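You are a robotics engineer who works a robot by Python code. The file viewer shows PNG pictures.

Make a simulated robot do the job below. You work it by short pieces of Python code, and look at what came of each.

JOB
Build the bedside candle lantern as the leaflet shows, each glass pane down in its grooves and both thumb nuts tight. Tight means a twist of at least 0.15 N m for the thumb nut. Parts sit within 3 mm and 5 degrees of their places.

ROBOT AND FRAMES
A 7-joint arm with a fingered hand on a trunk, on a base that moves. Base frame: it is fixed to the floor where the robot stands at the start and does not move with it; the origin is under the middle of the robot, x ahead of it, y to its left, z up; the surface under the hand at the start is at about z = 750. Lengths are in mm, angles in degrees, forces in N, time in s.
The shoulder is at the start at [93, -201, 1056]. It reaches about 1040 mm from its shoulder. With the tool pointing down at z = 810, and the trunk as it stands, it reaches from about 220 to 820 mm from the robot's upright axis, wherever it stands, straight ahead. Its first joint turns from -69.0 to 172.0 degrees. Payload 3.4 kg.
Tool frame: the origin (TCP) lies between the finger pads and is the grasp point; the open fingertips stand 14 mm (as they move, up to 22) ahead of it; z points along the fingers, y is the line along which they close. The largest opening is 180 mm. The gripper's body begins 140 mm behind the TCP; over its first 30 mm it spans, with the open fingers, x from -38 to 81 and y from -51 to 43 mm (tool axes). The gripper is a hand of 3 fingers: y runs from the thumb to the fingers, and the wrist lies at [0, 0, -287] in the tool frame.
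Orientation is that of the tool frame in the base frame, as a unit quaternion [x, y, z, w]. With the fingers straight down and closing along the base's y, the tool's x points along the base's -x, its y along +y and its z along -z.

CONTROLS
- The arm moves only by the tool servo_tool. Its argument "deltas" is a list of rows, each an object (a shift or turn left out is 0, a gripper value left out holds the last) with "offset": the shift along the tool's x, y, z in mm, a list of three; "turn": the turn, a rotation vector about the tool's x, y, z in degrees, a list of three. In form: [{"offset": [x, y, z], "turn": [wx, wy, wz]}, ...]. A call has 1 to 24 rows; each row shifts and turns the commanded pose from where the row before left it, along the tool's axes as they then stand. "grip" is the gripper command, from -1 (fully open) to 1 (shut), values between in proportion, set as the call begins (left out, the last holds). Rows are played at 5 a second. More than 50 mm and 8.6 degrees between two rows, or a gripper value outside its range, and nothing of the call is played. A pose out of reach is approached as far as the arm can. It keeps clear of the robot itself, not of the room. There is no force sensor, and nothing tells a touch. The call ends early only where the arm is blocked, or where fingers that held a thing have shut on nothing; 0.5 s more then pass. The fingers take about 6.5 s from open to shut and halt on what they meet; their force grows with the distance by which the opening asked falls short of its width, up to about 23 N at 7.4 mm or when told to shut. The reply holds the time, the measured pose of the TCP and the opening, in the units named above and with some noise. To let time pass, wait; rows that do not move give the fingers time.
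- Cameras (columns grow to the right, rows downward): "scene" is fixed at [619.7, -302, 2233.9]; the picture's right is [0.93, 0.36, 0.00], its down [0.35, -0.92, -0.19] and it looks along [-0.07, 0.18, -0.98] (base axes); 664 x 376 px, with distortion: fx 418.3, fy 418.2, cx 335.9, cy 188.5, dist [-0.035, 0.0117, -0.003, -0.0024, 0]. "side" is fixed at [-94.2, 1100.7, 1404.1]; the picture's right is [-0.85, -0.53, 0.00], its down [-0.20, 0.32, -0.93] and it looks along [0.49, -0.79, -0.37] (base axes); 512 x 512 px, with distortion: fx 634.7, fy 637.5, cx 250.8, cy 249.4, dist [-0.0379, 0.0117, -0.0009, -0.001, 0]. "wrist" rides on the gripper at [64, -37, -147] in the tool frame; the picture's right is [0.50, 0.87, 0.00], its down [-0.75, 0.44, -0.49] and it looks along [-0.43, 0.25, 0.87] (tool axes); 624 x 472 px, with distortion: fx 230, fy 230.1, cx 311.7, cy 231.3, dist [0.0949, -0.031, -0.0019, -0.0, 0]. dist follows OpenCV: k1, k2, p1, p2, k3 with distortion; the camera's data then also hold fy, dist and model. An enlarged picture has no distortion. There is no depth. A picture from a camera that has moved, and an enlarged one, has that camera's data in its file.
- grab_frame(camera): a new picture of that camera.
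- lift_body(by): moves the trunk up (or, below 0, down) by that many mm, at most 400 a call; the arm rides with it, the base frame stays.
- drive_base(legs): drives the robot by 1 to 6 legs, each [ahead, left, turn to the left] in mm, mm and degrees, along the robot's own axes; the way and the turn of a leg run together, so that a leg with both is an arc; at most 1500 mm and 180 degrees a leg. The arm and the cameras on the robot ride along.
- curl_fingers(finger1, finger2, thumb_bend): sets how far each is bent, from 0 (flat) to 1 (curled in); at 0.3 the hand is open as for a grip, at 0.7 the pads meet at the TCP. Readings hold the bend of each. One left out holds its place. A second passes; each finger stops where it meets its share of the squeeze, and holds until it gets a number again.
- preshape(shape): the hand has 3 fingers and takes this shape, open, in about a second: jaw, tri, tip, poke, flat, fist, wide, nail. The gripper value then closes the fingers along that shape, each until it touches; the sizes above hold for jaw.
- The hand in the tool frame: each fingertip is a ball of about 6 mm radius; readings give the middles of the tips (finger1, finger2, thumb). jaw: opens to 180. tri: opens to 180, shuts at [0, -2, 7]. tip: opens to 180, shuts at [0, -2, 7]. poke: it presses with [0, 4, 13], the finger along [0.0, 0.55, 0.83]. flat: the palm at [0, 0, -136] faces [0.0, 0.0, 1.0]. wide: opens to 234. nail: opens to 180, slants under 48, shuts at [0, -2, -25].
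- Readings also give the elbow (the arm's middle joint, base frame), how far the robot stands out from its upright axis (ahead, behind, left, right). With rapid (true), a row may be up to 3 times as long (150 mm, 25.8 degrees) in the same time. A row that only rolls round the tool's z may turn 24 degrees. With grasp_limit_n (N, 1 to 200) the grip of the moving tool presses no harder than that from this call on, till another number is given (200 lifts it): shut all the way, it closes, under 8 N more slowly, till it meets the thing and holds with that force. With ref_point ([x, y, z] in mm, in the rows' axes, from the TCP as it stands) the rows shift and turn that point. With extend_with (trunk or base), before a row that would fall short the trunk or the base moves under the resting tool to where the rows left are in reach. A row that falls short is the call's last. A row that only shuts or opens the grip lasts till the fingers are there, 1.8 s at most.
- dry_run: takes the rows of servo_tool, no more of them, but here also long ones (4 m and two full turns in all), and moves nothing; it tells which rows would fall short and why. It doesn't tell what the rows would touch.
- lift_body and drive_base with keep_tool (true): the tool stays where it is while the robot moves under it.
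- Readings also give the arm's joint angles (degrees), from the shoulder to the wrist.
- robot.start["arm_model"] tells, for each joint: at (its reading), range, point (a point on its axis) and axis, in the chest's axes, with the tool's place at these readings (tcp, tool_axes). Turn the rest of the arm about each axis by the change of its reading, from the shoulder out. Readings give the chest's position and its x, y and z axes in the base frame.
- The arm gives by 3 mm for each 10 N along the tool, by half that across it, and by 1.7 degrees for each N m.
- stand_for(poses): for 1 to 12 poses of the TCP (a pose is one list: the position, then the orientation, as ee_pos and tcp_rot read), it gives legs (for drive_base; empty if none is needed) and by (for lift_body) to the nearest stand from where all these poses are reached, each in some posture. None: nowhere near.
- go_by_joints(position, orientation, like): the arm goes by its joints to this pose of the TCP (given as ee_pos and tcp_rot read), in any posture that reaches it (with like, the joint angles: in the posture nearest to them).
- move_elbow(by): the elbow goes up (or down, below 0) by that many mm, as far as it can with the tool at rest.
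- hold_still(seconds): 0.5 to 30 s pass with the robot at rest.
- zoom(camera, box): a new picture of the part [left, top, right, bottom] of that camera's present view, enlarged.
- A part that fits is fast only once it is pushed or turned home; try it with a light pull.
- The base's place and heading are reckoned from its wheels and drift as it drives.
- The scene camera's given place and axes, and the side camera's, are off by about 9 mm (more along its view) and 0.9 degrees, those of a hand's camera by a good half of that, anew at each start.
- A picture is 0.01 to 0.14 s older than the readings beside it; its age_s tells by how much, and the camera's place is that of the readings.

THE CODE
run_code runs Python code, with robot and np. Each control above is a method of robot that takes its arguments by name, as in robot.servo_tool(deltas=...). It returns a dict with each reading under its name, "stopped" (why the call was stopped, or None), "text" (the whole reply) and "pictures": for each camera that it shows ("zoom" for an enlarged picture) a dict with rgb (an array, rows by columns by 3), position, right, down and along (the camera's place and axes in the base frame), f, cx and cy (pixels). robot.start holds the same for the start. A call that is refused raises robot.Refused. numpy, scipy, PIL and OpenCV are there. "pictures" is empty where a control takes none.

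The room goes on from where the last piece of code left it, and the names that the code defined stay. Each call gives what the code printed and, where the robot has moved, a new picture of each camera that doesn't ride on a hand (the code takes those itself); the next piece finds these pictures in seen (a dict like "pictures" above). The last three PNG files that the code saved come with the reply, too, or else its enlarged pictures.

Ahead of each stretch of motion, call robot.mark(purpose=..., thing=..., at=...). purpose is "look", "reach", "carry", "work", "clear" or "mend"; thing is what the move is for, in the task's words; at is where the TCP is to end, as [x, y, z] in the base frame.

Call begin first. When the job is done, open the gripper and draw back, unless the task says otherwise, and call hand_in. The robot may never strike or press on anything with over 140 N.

Request:
begin()

```text
The code runs in /workdir/runs/start0.
time: 0.0
ee_pos: [442.8, -194.0, 1053.3]
tcp_rot: [0.0, 1.0, 0.0, 0.0]
grip_width: 179.9
shape: jaw
bend: [0.3, 0.3, 0.3]
fingertips: [[83.1, 48.9, 6.9], [-82.6, 47.6, 6.3], [-0.4, -96.7, 7.6]]
joint angles: [131.2, 52.0, -79.0, 106.2, -63.1, 115.2, 151.9]
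elbow: [321.8, -484.2, 1182.6]
trunk travel left (down, up): [-167.0, 376.0]
robot x, y, heading: [3.6, -1.1, 0.3]
stands out: [555.0, 255.0, 237.0, 567.0]
chest position: [77.0, -3.9, 1059.5]
chest axes: [[0.9687, 0.0011, -0.248], [0.0, 1.0, 0.0045], [0.248, -0.0044, 0.9687]]
at 0 s; pictures: scene, side
```

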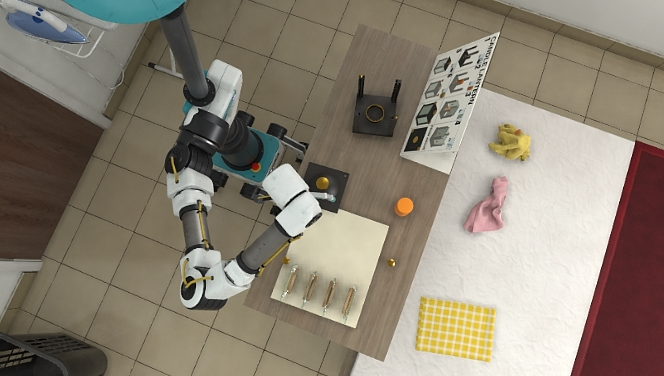

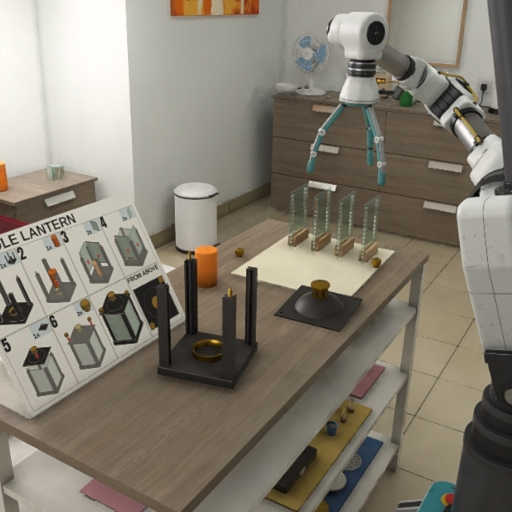

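```python
print(robot.start.keys())
for k,v in robot.start.items():
    if k not in('pictures',): print(k, v)
r=robot.zoom(camera="side", box=[0,190,200,420])
r2=robot.zoom(camera="scene", box=[390,20,510,180])
print(r['text']); print(r['pictures']['zoom']['rgb'].shape, r2['pictures']['zoom']['rgb'].shape)
```

```text
dict_keys(['stopped', 'text', 'time', 'ee_pos', 'tcp_rot', 'grip_width', 'shape', 'bend', 'fingertips', 'joint angles', 'elbow', 'trunk travel left (down, up)', 'robot x, y, heading', 'stands out', 'chest position', 'chest axes', 'pictures', 'arm_model'])
stopped None
text time: 0.0
ee_pos: [442.8, -194.0, 1053.3]
tcp_rot: [0.0, 1.0, 0.0, 0.0]
grip_width: 179.9
shape: jaw
bend: [0.3, 0.3, 0.3]
fingertips: [[83.1, 48.9, 6.9], [-82.6, 47.6, 6.3], [-0.4, -96.7, 7.6]]
joint angles: [131.2, 52.0, -79.0, 106.2, -63.1, 115.2, 151.9]
elbow: [321.8, -484.2, 1182.6]
trunk travel left (down, up): [-167.0, 376.0]
robot x, y, heading: [3.6, -1.1, 0.3]
stands out: [555.0, 255.0, 237.0, 567.0]
chest position: [77.0, -3.9, 1059.5]
chest axes: [[0.9687, 0.0011, -0.248], [0.0, 1.0, 0.0045], [0.248, -0.0044, 0.9687]]
time 0.0
ee_pos [442.8, -194.0, 1053.3]
tcp_rot [0.0, 1.0, 0.0, 0.0]
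grip_width 179.9
shape jaw
bend [0.3, 0.3, 0.3]
fingertips [[83.1, 48.9, 6.9], [-82.6, 47.6, 6.3], [-0.4, -96.7, 7.6]]
joint angles [131.2, 52.0, -79.0, 106.2, -63.1, 115.2, 151.9]
elbow [321.8, -484.2, 1182.6]
trunk travel left (down, up) [-167.0, 376.0]
robot x, y, heading [3.6, -1.1, 0.3]
stands out [555.0, 255.0, 237.0, 567.0]
chest position [77.0, -3.9, 1059.5]
chest axes [[0.9687, 0.0011, -0.248], [0.0, 1.0, 0.0045], [0.248, -0.0044, 0.9687]]
arm_model {'at': [131.18, 51.99, -78.95, 106.25, -63.05, 115.16, 151.95], 'range': [[-66.0, 170.0], [-23.0, 147.0], [-147.0, 147.0], [2.0, 144.0], [-164.0, 164.0], [-115.0, 115.0], [-172.0, 172.0]], 'point': [[15.5, -121.3, 0.4], [15.4, -196.2, 0.7], [68.6, -287.0, 48.1], [207.4, -479.4, 179.7], [260.5, -407.0, 256.4], [278.0, -181.9, 365.0], [291.8, -182.4, 311.7]], 'axis': [[-0.0011, -1.0, 0.0044], [0.6614, -0.004, -0.75], [0.461, -0.7866, 0.4108], [-0.7625, -0.1144, 0.6368], [0.3068, 0.8026, 0.5115], [-0.8533, 0.47, -0.2258], [0.2512, -0.0088, -0.9679]], 'slides': [False, False, False, False, False, False, False], 'tcp': [350.1, -184.4, 87.0], 'tool_axes': [[-0.9679, -0.0002, -0.2512], [0.002, 1.0, -0.0086], [0.2512, -0.0088, -0.9679]]}
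2.22 times; it has an f, cx and cy of its own
(512, 512, 3) (377, 664, 3)
at 0 s; pictures: 002_zoom.png, 003_zoom.png
```

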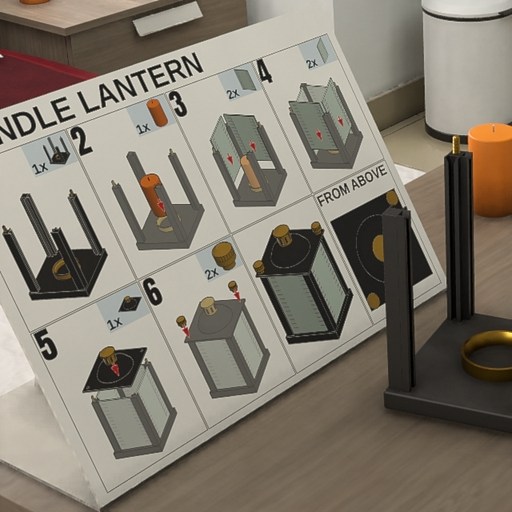

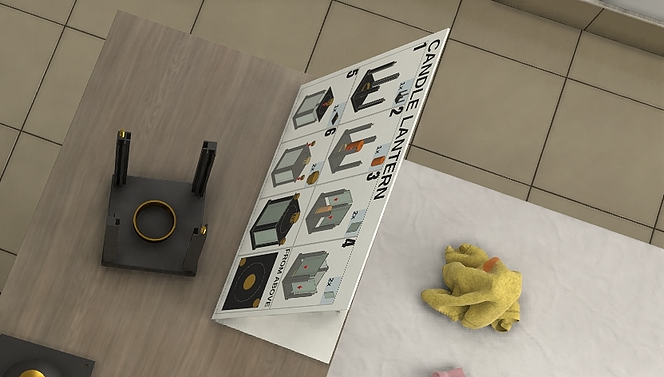

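```python
from PIL import Image
import cv2
def Z(cam,box,name=None):
    r=robot.zoom(camera=cam, box=box)
    p=r['pictures']['zoom']
    if name: Image.fromarray(p['rgb']).save(name)
    return p
def Zs(cam,box,name,s=2):
    p=Z(cam,box)
    im=Image.fromarray(p['rgb']); im=im.resize((im.width*s,im.height*s),Image.LANCZOS); im.save(name)
    return p
a=Zs("side",[0,230,90,320],"a.png")
b=Zs("side",[60,195,150,285],"b.png")
c=Zs("side",[10,285,120,395],"c.png")
print({k:v for k,v in a.items() if k!='rgb'})
```

```text
{'position': array([ -94.2, 1100.7, 1404.1]), 'right': array([-0.8466, -0.5323,  0.    ]), 'down': array([-0.1989,  0.3164, -0.9275]), 'along': array([ 0.4937, -0.7852, -0.3737]), 'f': 3569.6, 'cx': 1417.7, 'cy': 111.3, 'age_s': 0.107}
at 0 s; pictures: a.png, b.png, c.png
```

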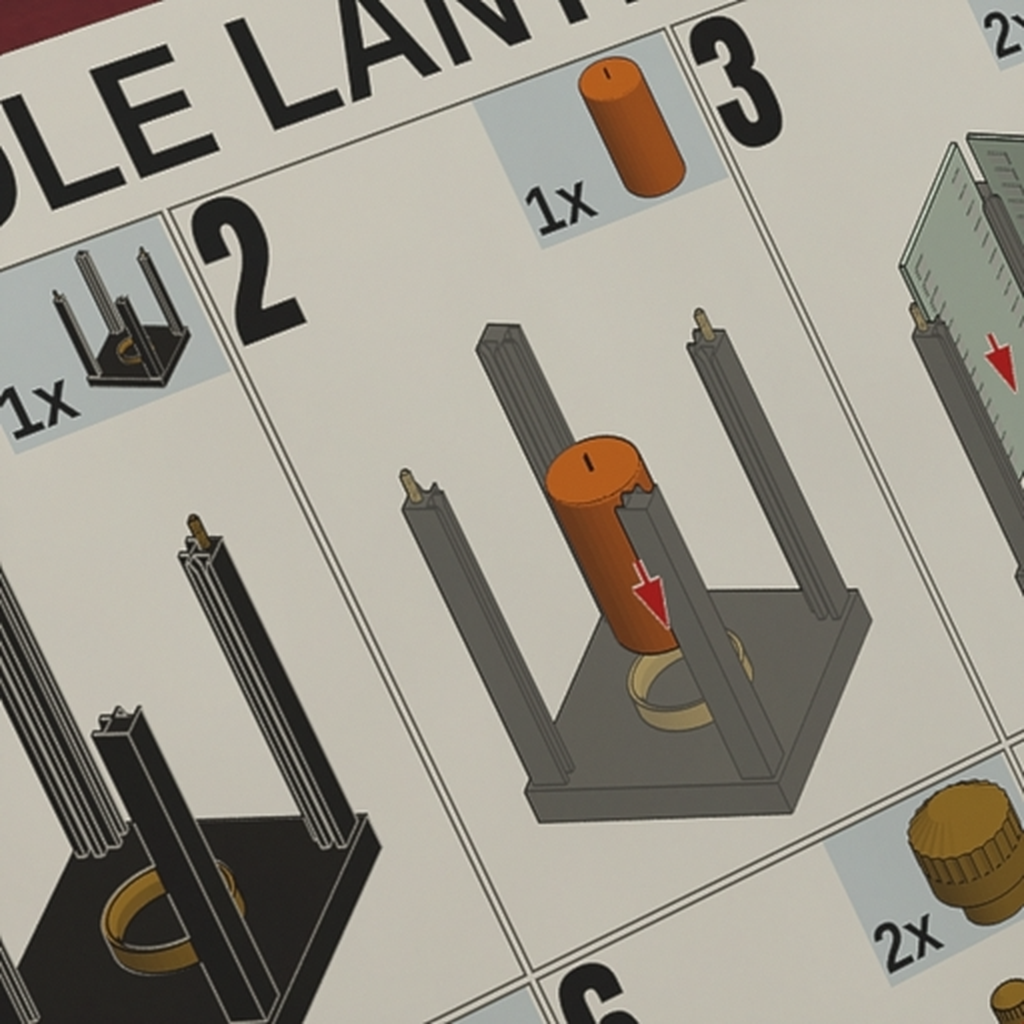

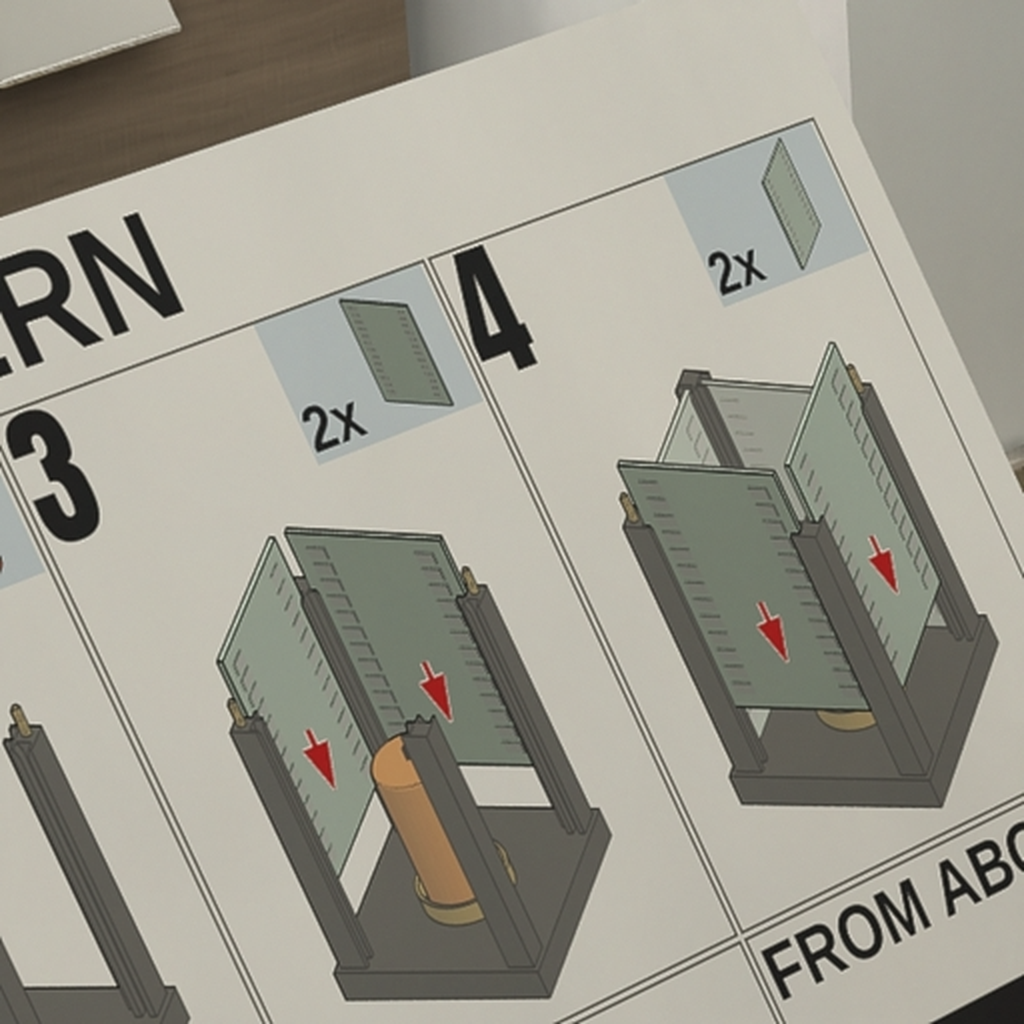

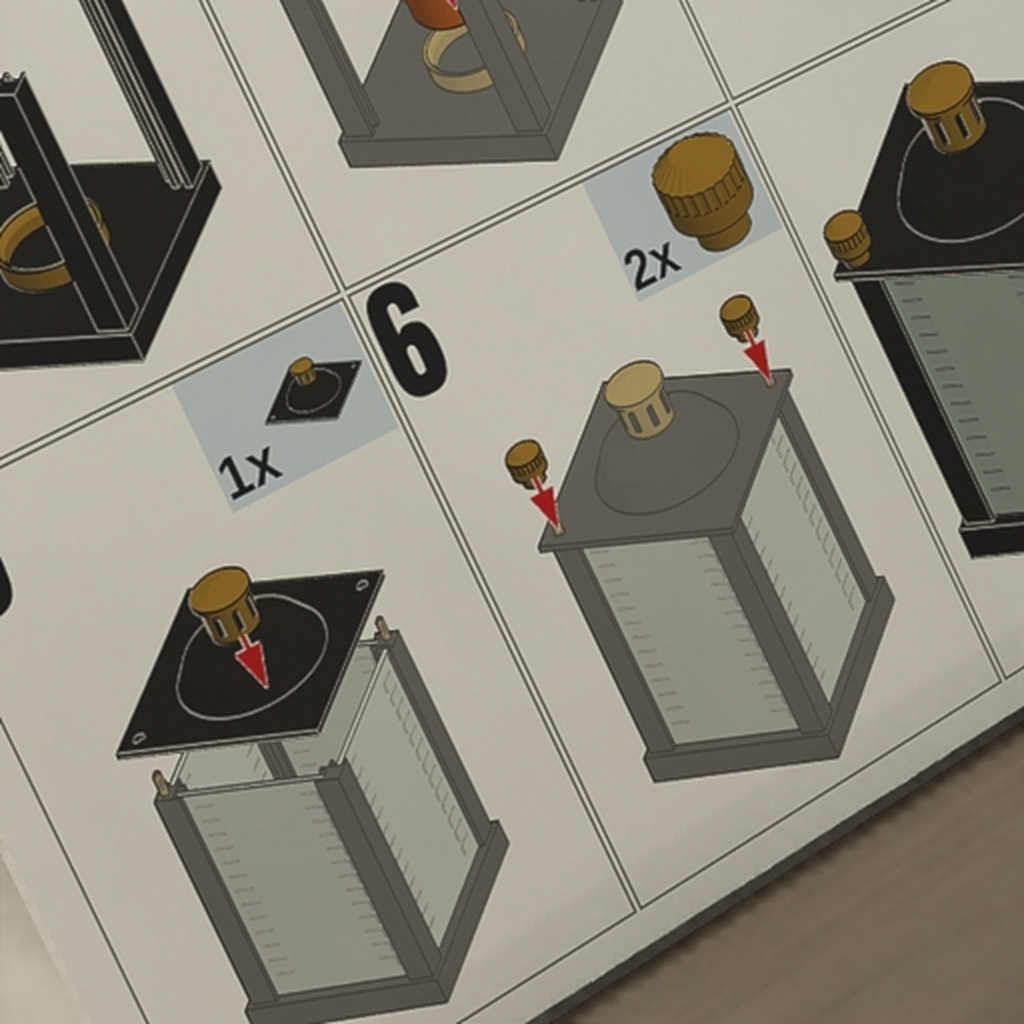

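```python
a=Zs("side",[95,255,195,355],"a.png")
sB=Zs("side",[145,250,275,395],"b.png")
sP=Zs("side",[280,175,390,285],"c.png")
```

```text
at 0 s; pictures: a.png, b.png, c.png
```

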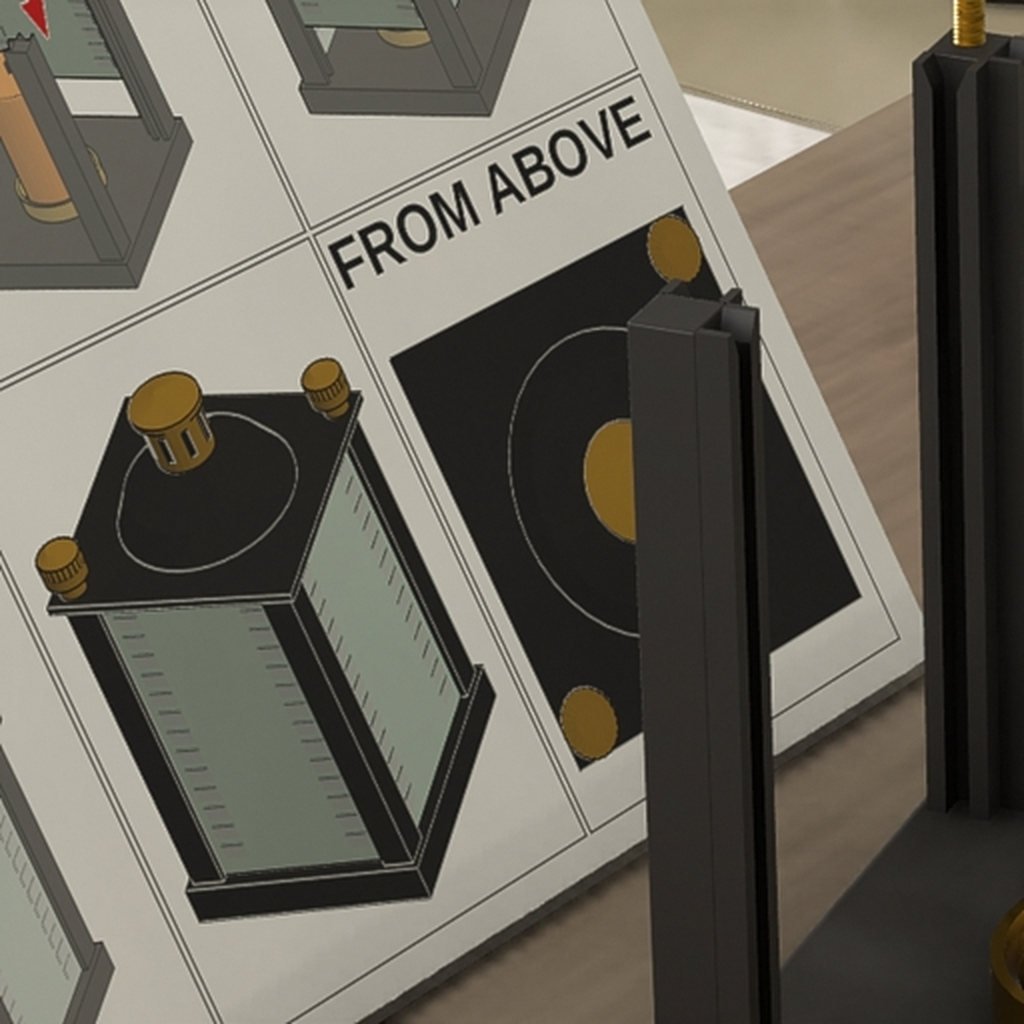

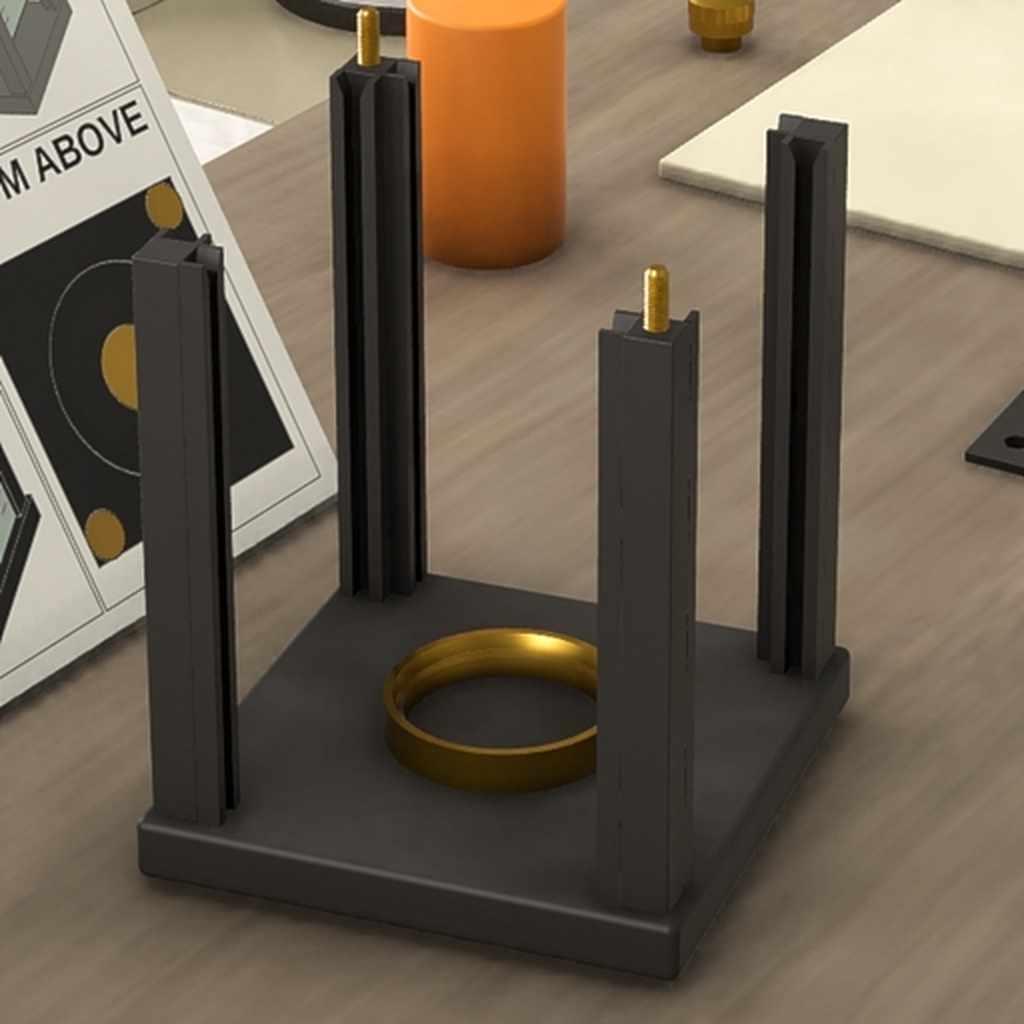

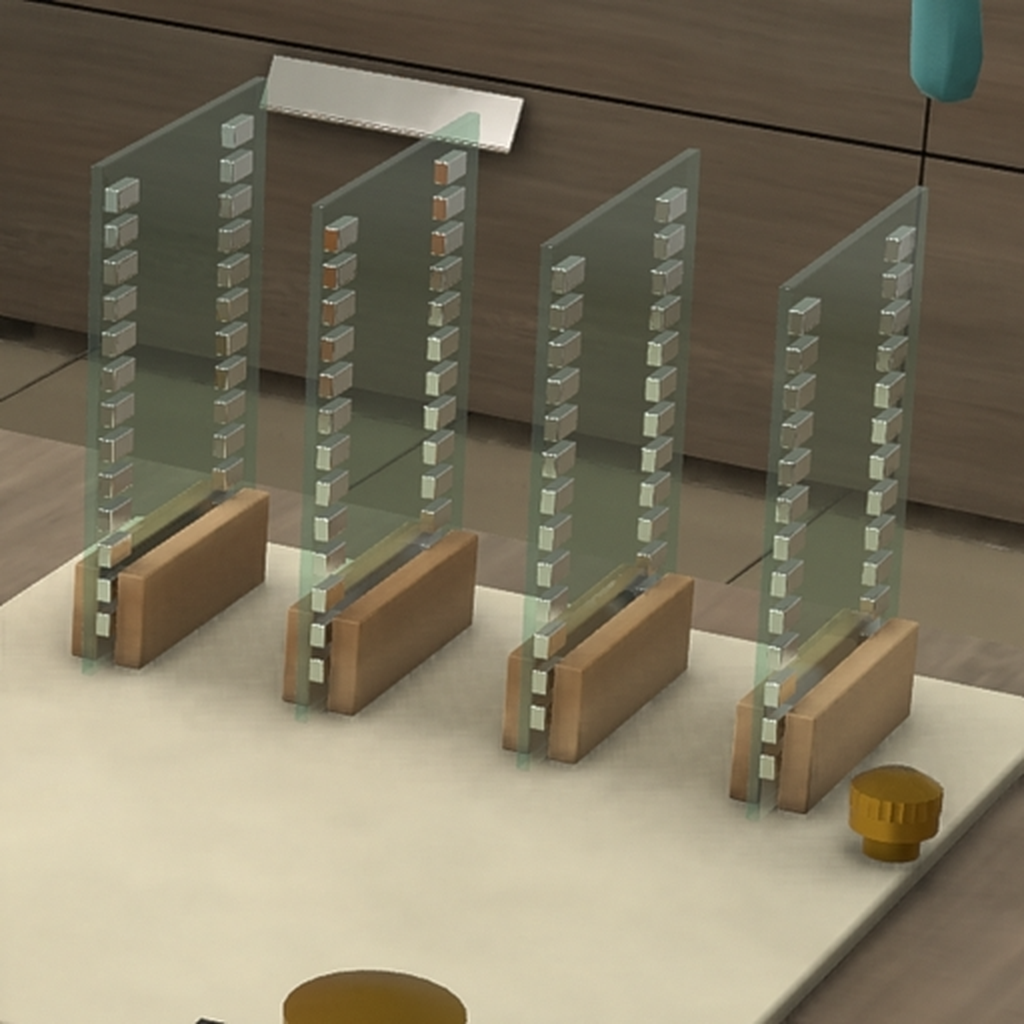

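```python
tB=Zs("scene",[325,70,440,140],"a.png")
tP=Zs("scene",[265,252,385,325],"b.png")
tR=Zs("scene",[295,155,425,225],"c.png")
```

```text
at 0 s; pictures: a.png, b.png, c.png
```

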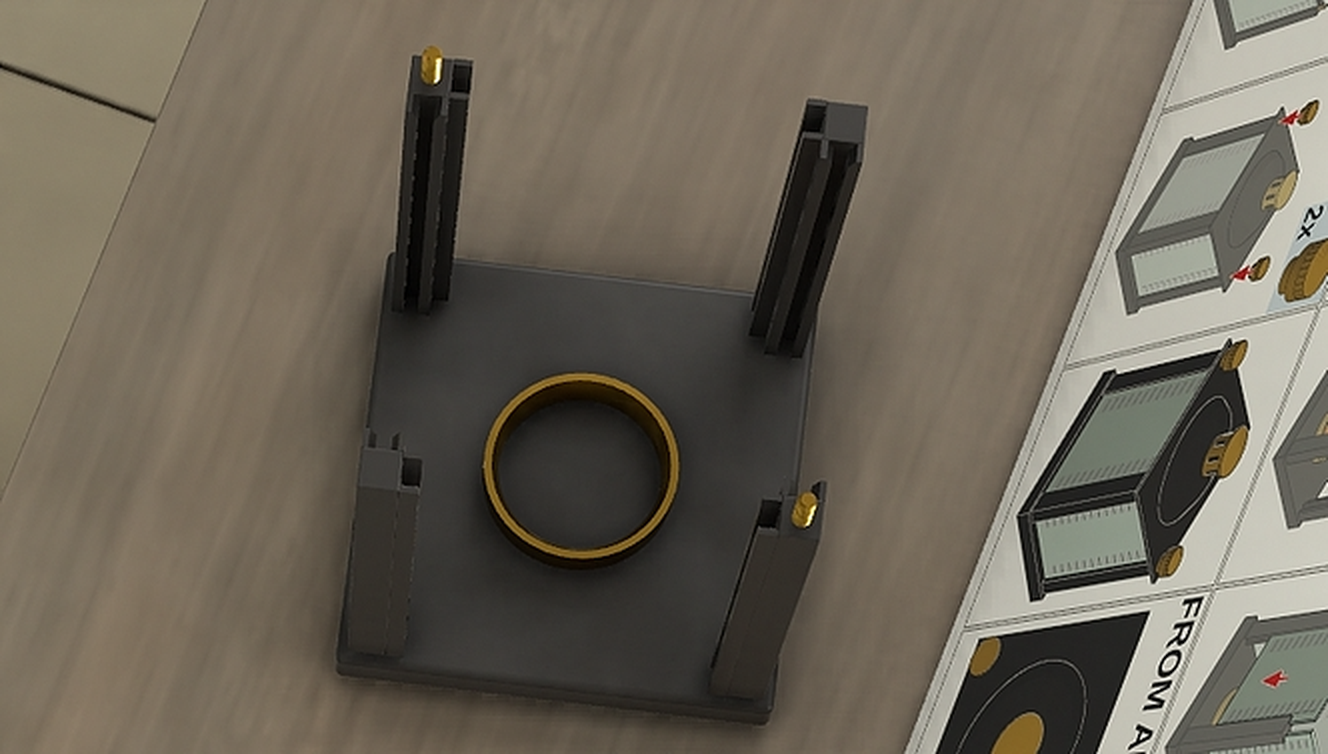

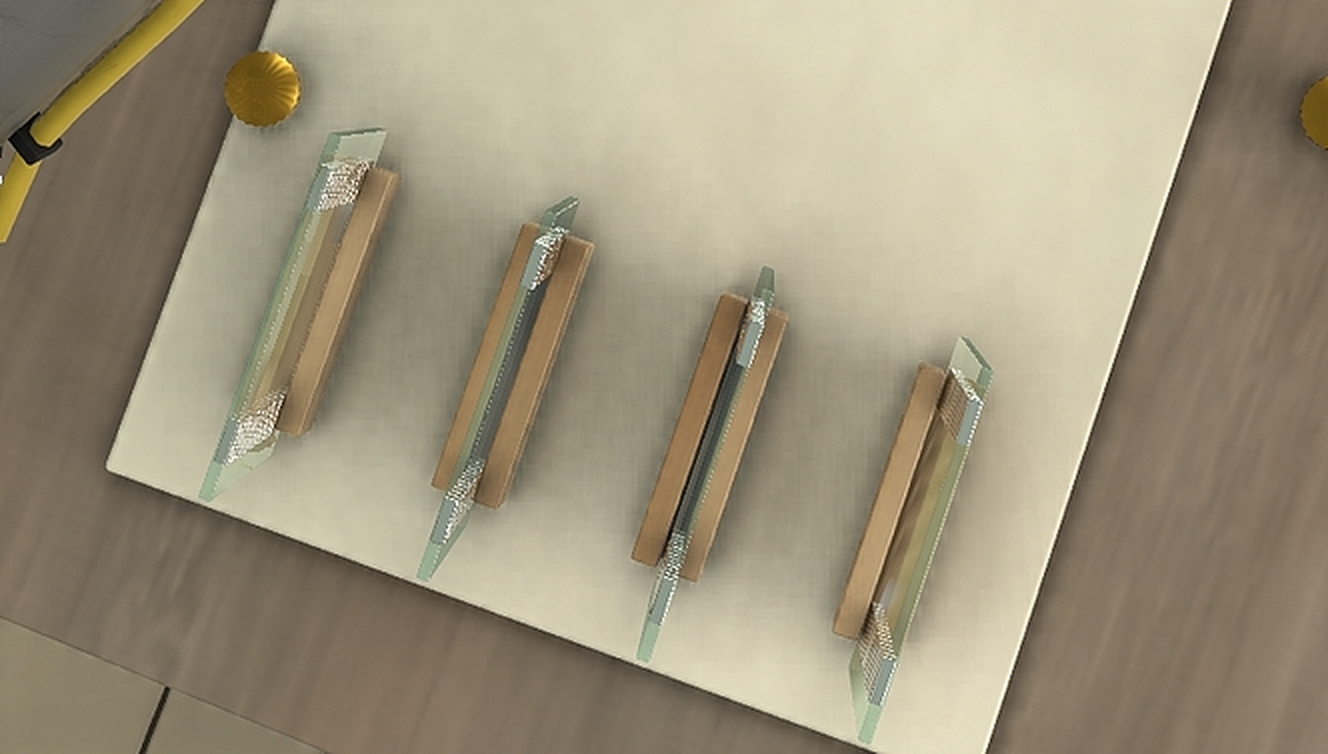

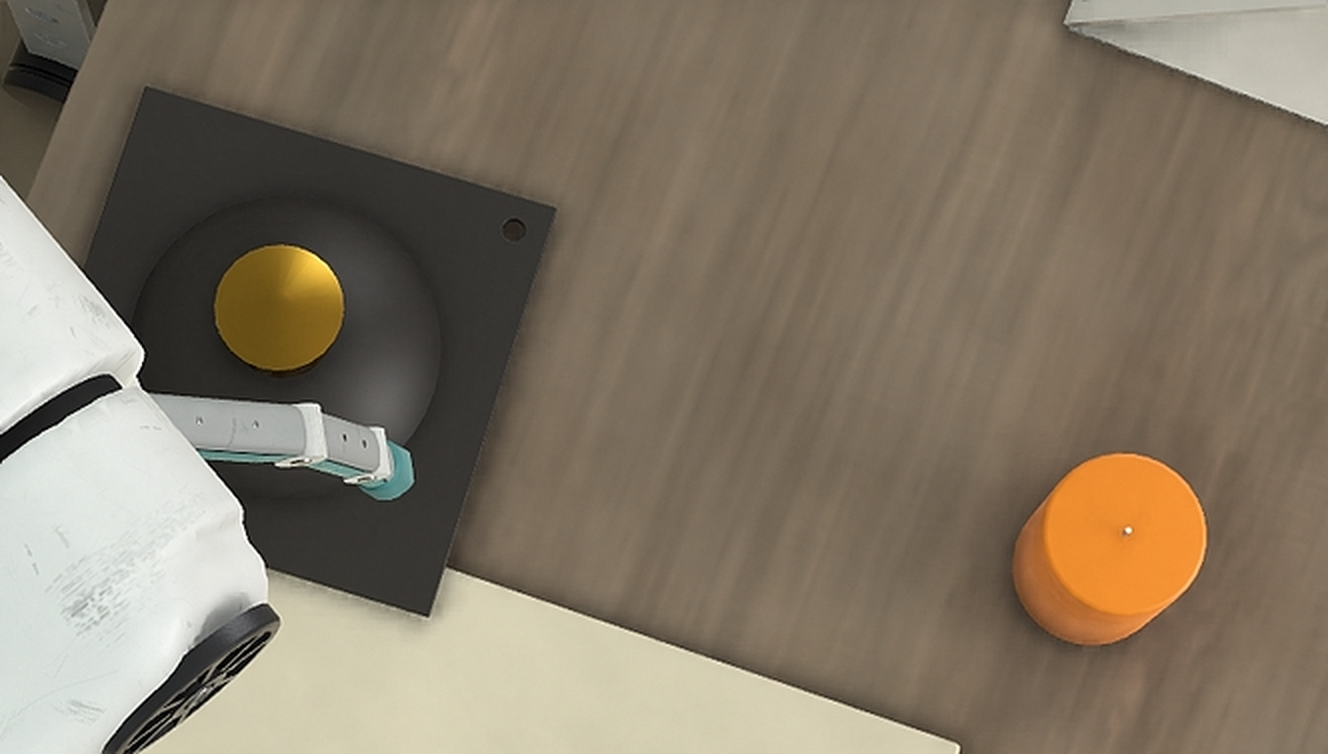

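```python
r=robot.grab_frame(camera="wrist")
w0=r['pictures']['wrist']
print({k:v for k,v in w0.items() if k!='rgb'})
for c in ('scene','side'): print({k:v for k,v in robot.start['pictures'][c].items() if k!='rgb'})
Image.fromarray(w0['rgb']).resize((1248,944),Image.LANCZOS).save("a.png")
sH=Zs("side",[290,85,400,195],"b.png")
sR=Zs("side",[270,250,370,350],"c.png")
print(r.keys(), r['text'])
```

```text
{'position': array([ 378.5, -230. , 1201.6]), 'right': array([-5.00e-01,  8.66e-01,  4.00e-04]), 'down': array([0.7544, 0.4354, 0.4913]), 'along': array([ 0.4253,  0.246 , -0.871 ]), 'f': 230.0, 'cx': 311.7, 'cy': 231.3, 'fy': 230.1, 'dist': array([ 0.0949, -0.031 , -0.0019, -0.    ,  0.    ]), 'model': 'radial', 'age_s': 0.111}
{'position': array([ 619.7, -302. , 2233.9]), 'right': array([0.9325, 0.3612, 0.    ]), 'down': array([ 0.3548, -0.9158, -0.1884]), 'along': array([-0.0681,  0.1757, -0.9821]), 'f': 418.3, 'cx': 335.9, 'cy': 188.5, 'fy': 418.2, 'dist': array([-0.035 ,  0.0117, -0.003 , -0.0024,  0.    ]), 'model': 'radial', 'age_s': 0.105}
{'position': array([ -94.2, 1100.7, 1404.1]), 'right': array([-0.8466, -0.5323,  0.    ]), 'down': array([-0.1989,  0.3164, -0.9275]), 'along': array([ 0.4937, -0.7852, -0.3737]), 'f': 634.7, 'cx': 250.8, 'cy': 249.4, 'fy': 637.5, 'dist': array([-0.0379,  0.0117, -0.0009, -0.001 ,  0.    ]), 'model': 'radial', 'age_s': 0.107}
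dict_keys(['stopped', 'text', 'taken', 'pictures']) taken
at 0 s; pictures: a.png, b.png, c.png
```

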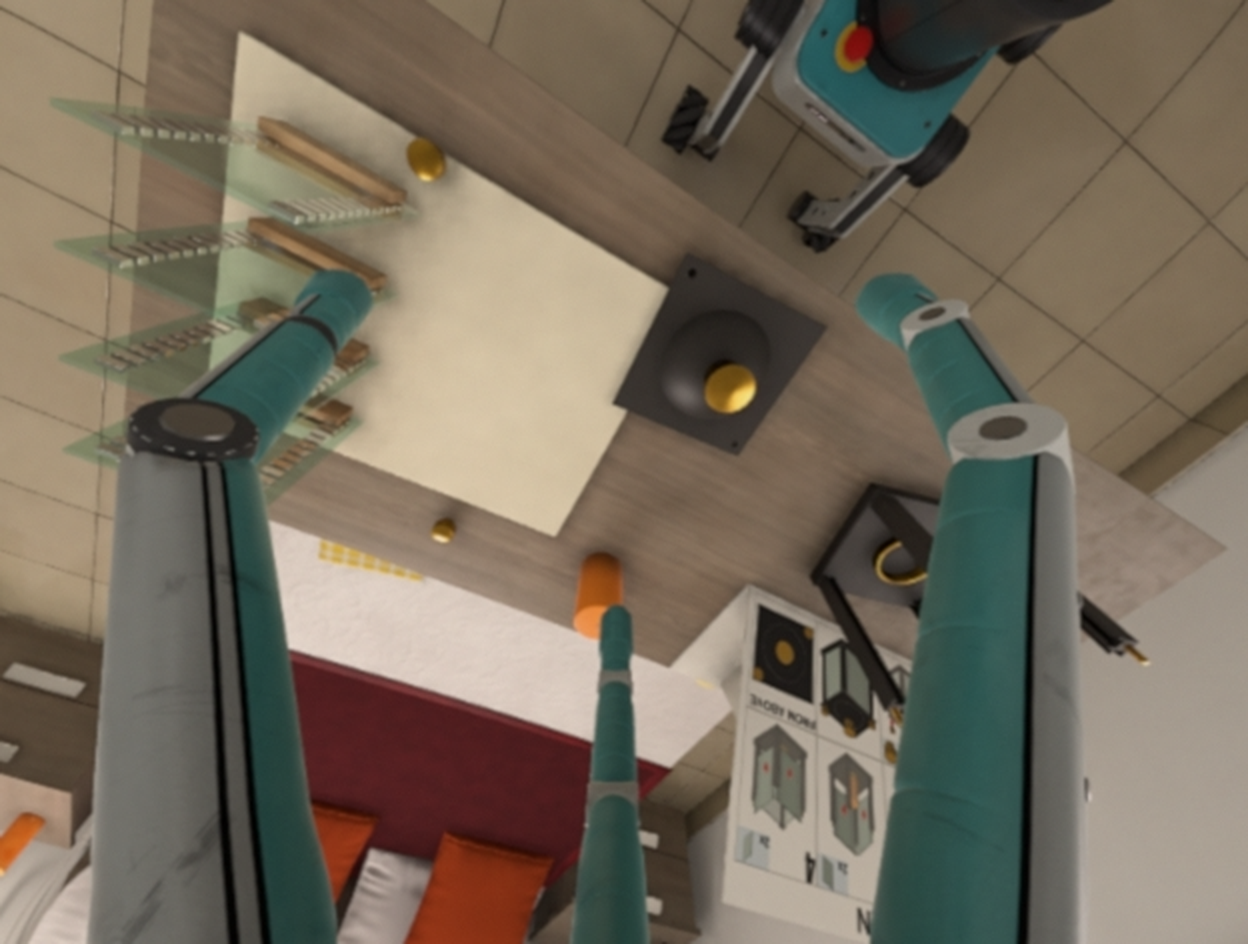

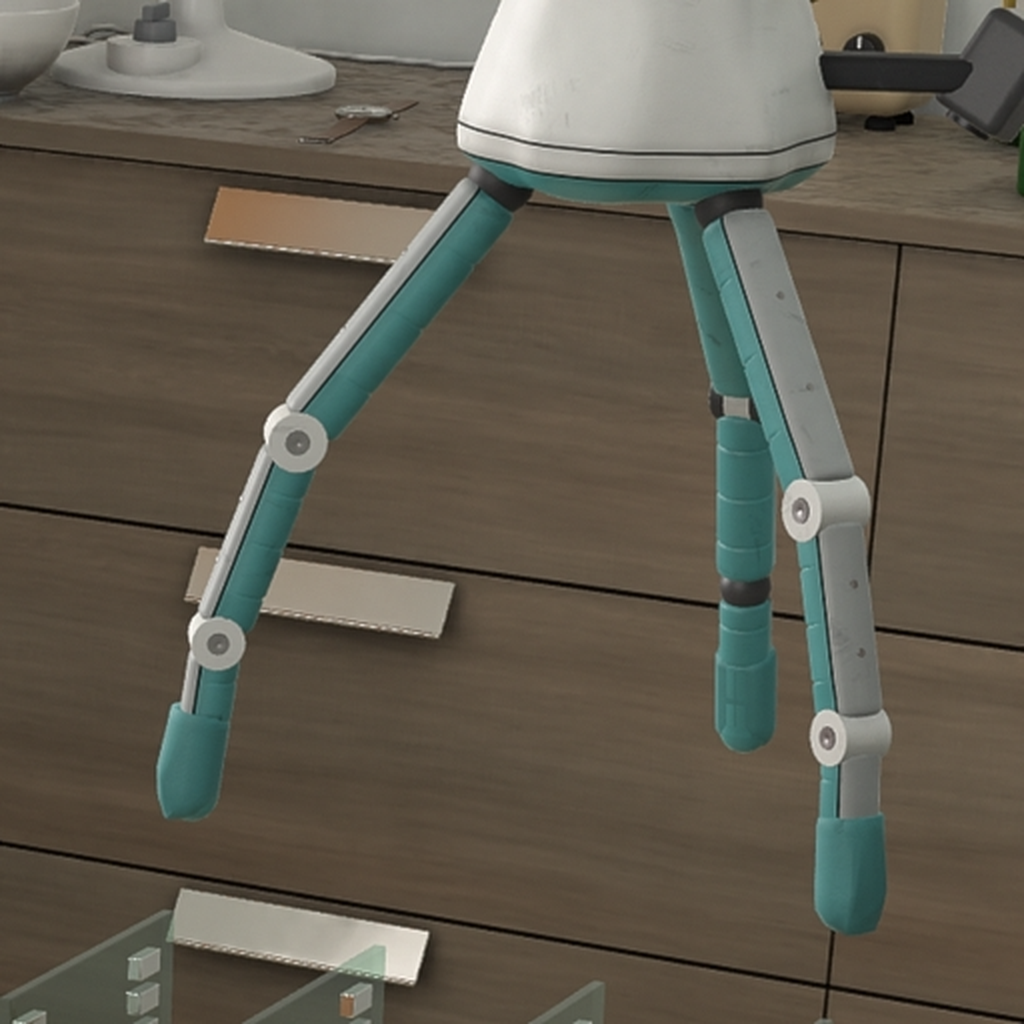

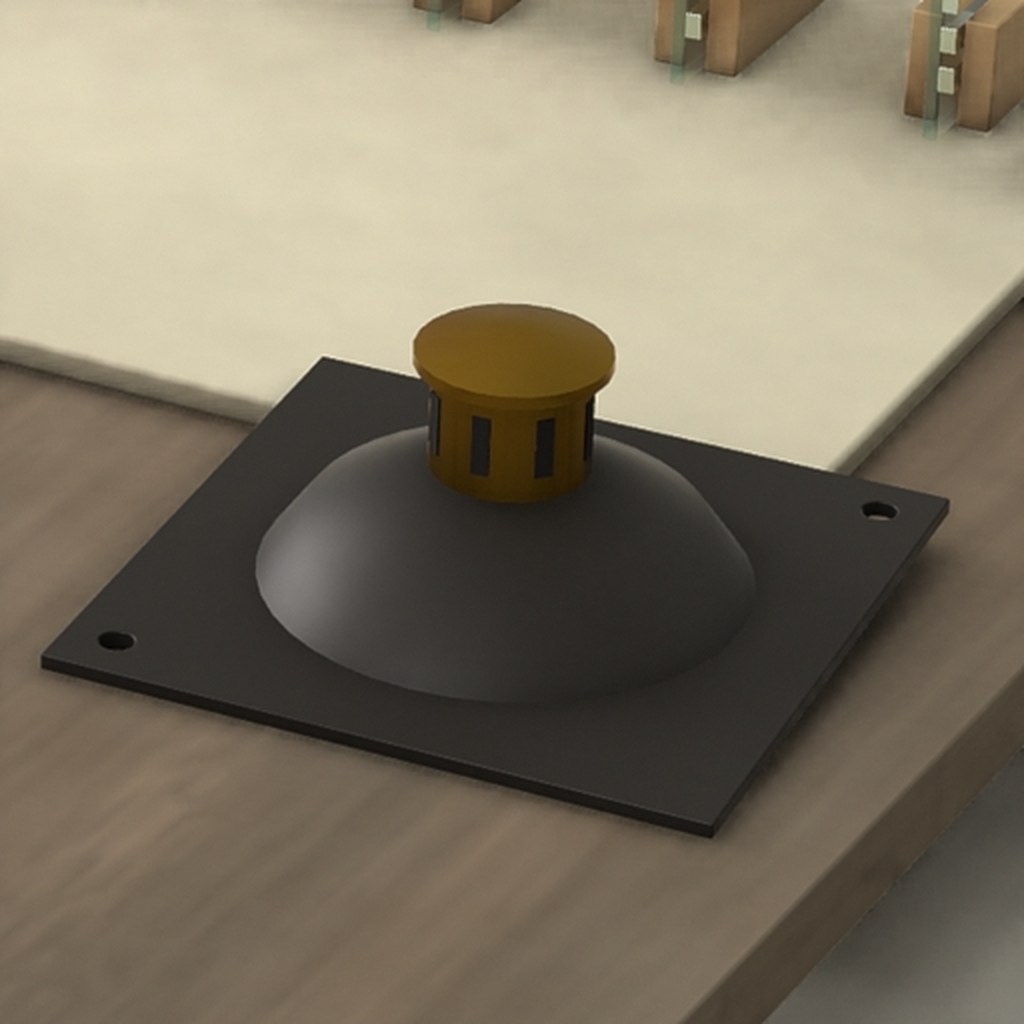

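```python
from scipy.spatial.transform import Rotation as Rot
from scipy.optimize import least_squares
from PIL import ImageDraw
import pickle
np.set_printoptions(precision=2,suppress=True,linewidth=160)
PICS={}
STATE={'r':robot.start}
SZ={'side':(512,512),'scene':(664,376),'wrist':(624,472)}
def zoomc(name,cam,cx,cy,k=6,n=1):
    W,H=SZ[cam]; w=W/k; h=H/k
    l=min(max(cx-w/2,0),W-w); t=min(max(cy-h/2,0),H-h)
    box=[int(round(l)),int(round(t)),int(round(l))+int(w),int(round(t))+int(h)]
    ps=[robot.zoom(camera=cam,box=box)['pictures']['zoom'] for i in range(n)]
    p=dict(ps[0]); p['cam']=cam; p['state']=STATE['r']
    if n>1:
        p['rgb']=np.mean([q['rgb'] for q in ps],0).round().astype(np.uint8)
        for key in('position','right','down','along'): p[key]=np.mean([q[key] for q in ps],0)
        p['all']=[{k:v for k,v in q.items() if k!='rgb'} for q in ps]
    PICS[name]=p
    return p
def show(name,fn,box=None,s=2,gamma=1.0,pts=None,lines=None,grid=True):
    p=PICS[name] if isinstance(name,str) else name
    a=p['rgb']
    if gamma!=1: a=(255*(a/255.)**gamma).astype(np.uint8)
    im=Image.fromarray(a)
    if box is None: box=[0,0,im.width,im.height]
    box=[int(b) for b in box]
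    im=im.crop(box); im=im.resize((int(im.width*s),int(im.height*s)),Image.BICUBIC)
    d=ImageDraw.Draw(im)
    T=lambda u,v:((u-box[0]+.5)*s-.5,(v-box[1]+.5)*s-.5)
    if grid:
        st=50 if s<=2.5 else (20 if s<=5 else 10)
        for u in range((box[0]//st+1)*st,box[2],st):
            x,_=T(u,0); d.line([x,0,x,8],fill=(255,255,0)); d.text((x+2,8),str(u),fill=(255,255,0))
        for v in range((box[1]//st+1)*st,box[3],st):
            _,y=T(0,v); d.line([0,y,8,y],fill=(255,255,0)); d.text((10,y-5),str(v),fill=(255,255,0))
    if lines is not None:
        for L in lines:
            col=(255,0,0)
            if isinstance(L,tuple): L,col=L
            d.line([T(*q) for q in L],fill=col,width=1)
    if pts is not None:
        for k,(u,v) in (pts.items() if isinstance(pts,dict) else enumerate(pts)):
            x,y=T(u,v); d.line([x-5,y,x+5,y],fill=(255,0,0)); d.line([x,y-5,x,y+5],fill=(255,0,0))
            if isinstance(pts,dict): d.text((x+5,y+3),str(k),fill=(255,0,255))
    if fn: im.save(fn)
    return im
p=zoomc('w0roof','wrist',360,178,4,n=4); show('w0roof','a.png',gamma=.7)
print([ (q['position'],q['along'],q['f'],q['cx'],q['cy']) for q in p['all']])
zoomc('w0panes','wrist',125,125,2.4,n=4); show('w0panes','b.png')
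zoomc('w0base','wrist',500,300,2.6,n=4); show('w0base','c.png',gamma=.7)
```

```text
[(array([ 378.5, -230. , 1201.6]), array([ 0.43,  0.25, -0.87]), 938.1, 121.0, 447.4), (array([ 378.5, -230. , 1201.6]), array([ 0.43,  0.25, -0.87]), 938.1, 121.0, 447.4), (array([ 378.5, -230. , 1201.6]), array([ 0.43,  0.25, -0.87]), 938.1, 121.0, 447.4), (array([ 378.5, -230. , 1201.6]), array([ 0.43,  0.25, -0.87]), 938.1, 121.0, 447.4)]
at 0 s; pictures: a.png, b.png, c.png
```

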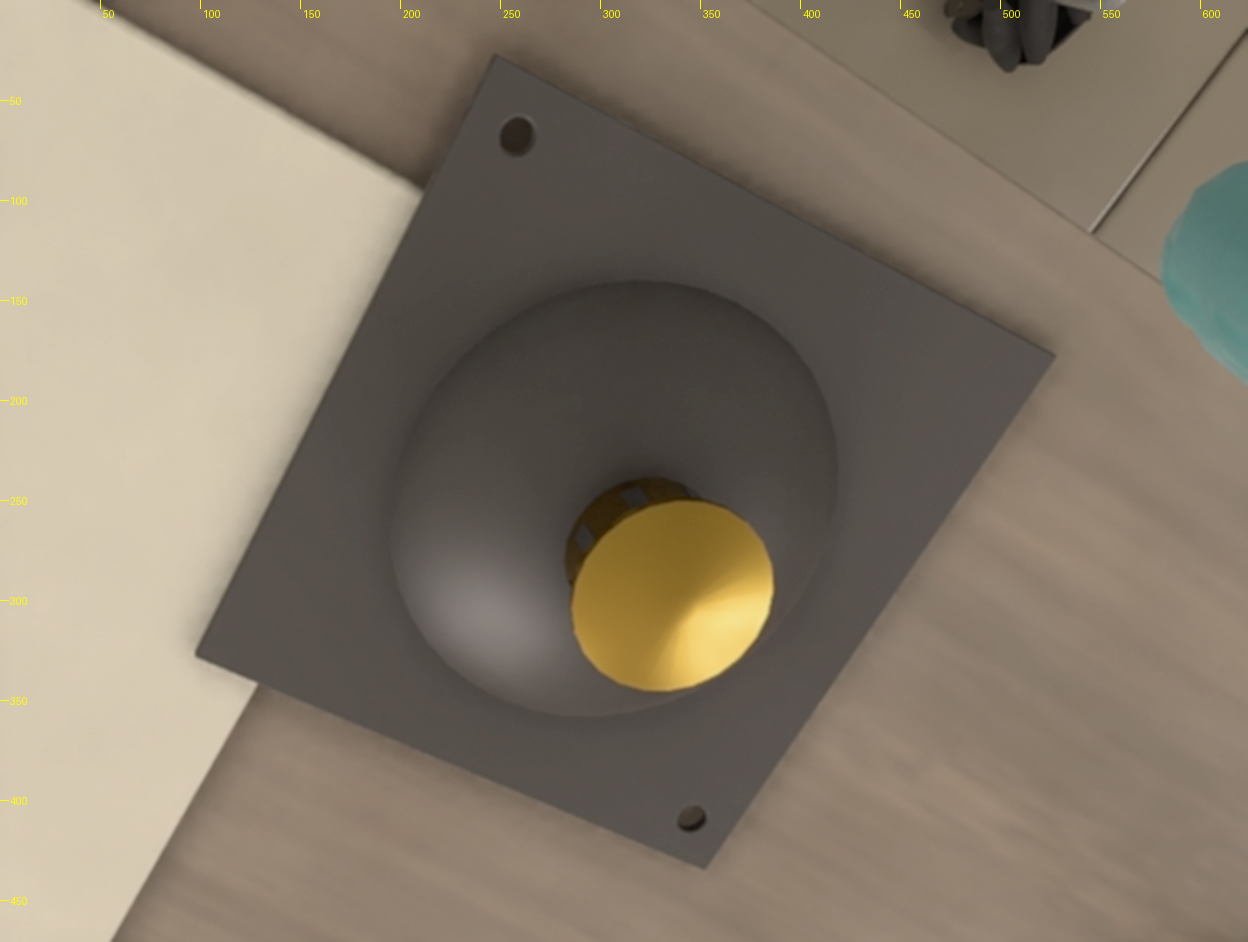

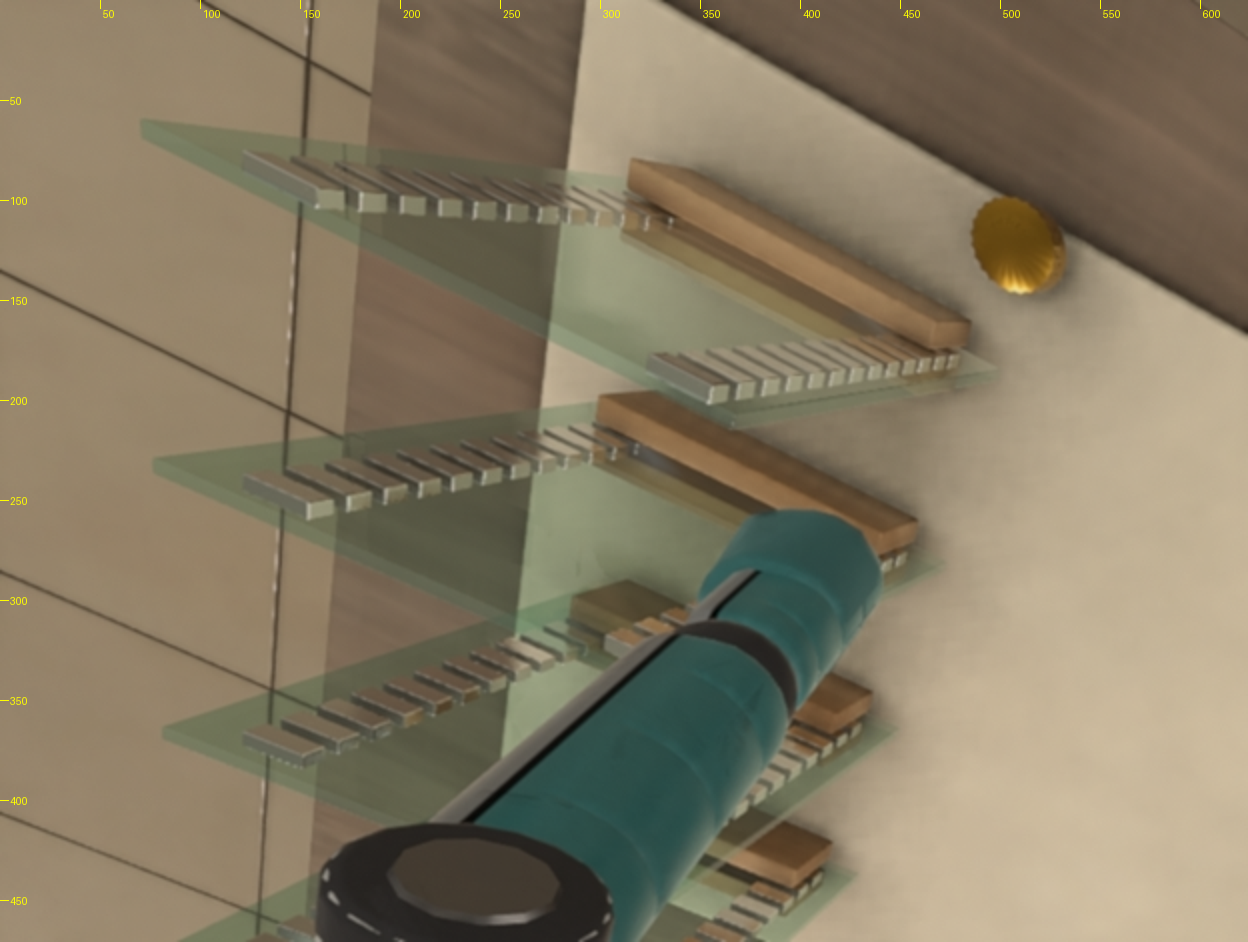

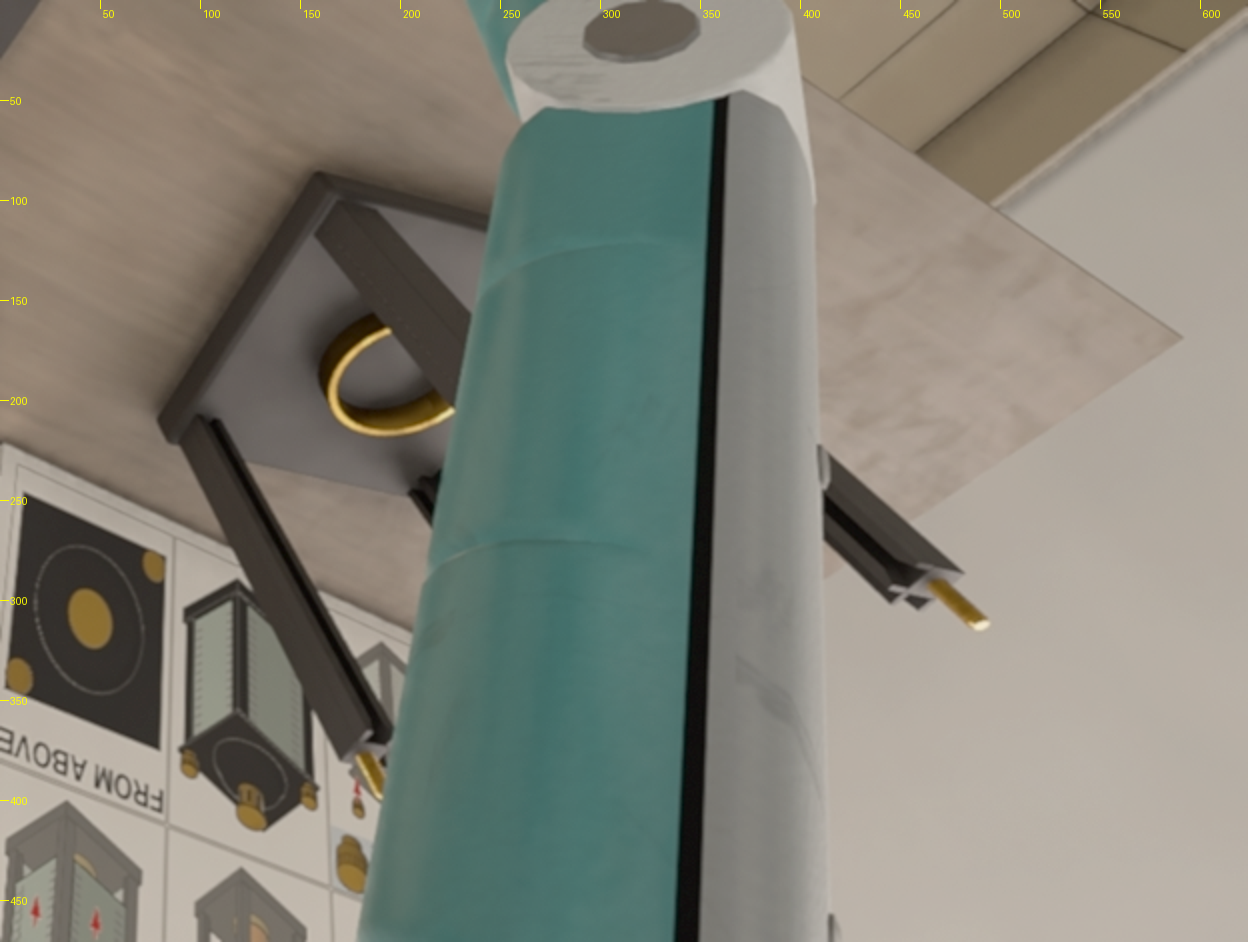

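```python
for n,p,c in [('sB',sB,'side'),('sP',sP,'side'),('sH',sH,'side'),('sR',sR,'side'),('tB',tB,'scene'),('tP',tP,'scene'),('tR',tR,'scene')]:
    p=dict(p); p['cam']=c; p['state']=robot.start; PICS[n]=p
zoomc('sT1','side',195,285,6,n=4); zoomc('sT2','side',225,285,6,n=4); zoomc('tT','scene',378,106,6,n=4)
def mosaic(items,fn,cols=2):
    ims=[show(n,None,**k) for n,k in items]
    w=max(i.width for i in ims); h=max(i.height for i in ims)
    rows=(len(ims)+cols-1)//cols
    M=Image.new('RGB',(w*cols,h*rows))
    for j,i in enumerate(ims): M.paste(i,((j%cols)*w,(j//cols)*h))
    M.save(fn)
show('sT1','a.png',gamma=.6); show('sT2','b.png',gamma=.6); show('tT','c.png',box=[170,0,500,376],s=3,gamma=.6)
```

```text
at 0 s; pictures: a.png, b.png, c.png
```

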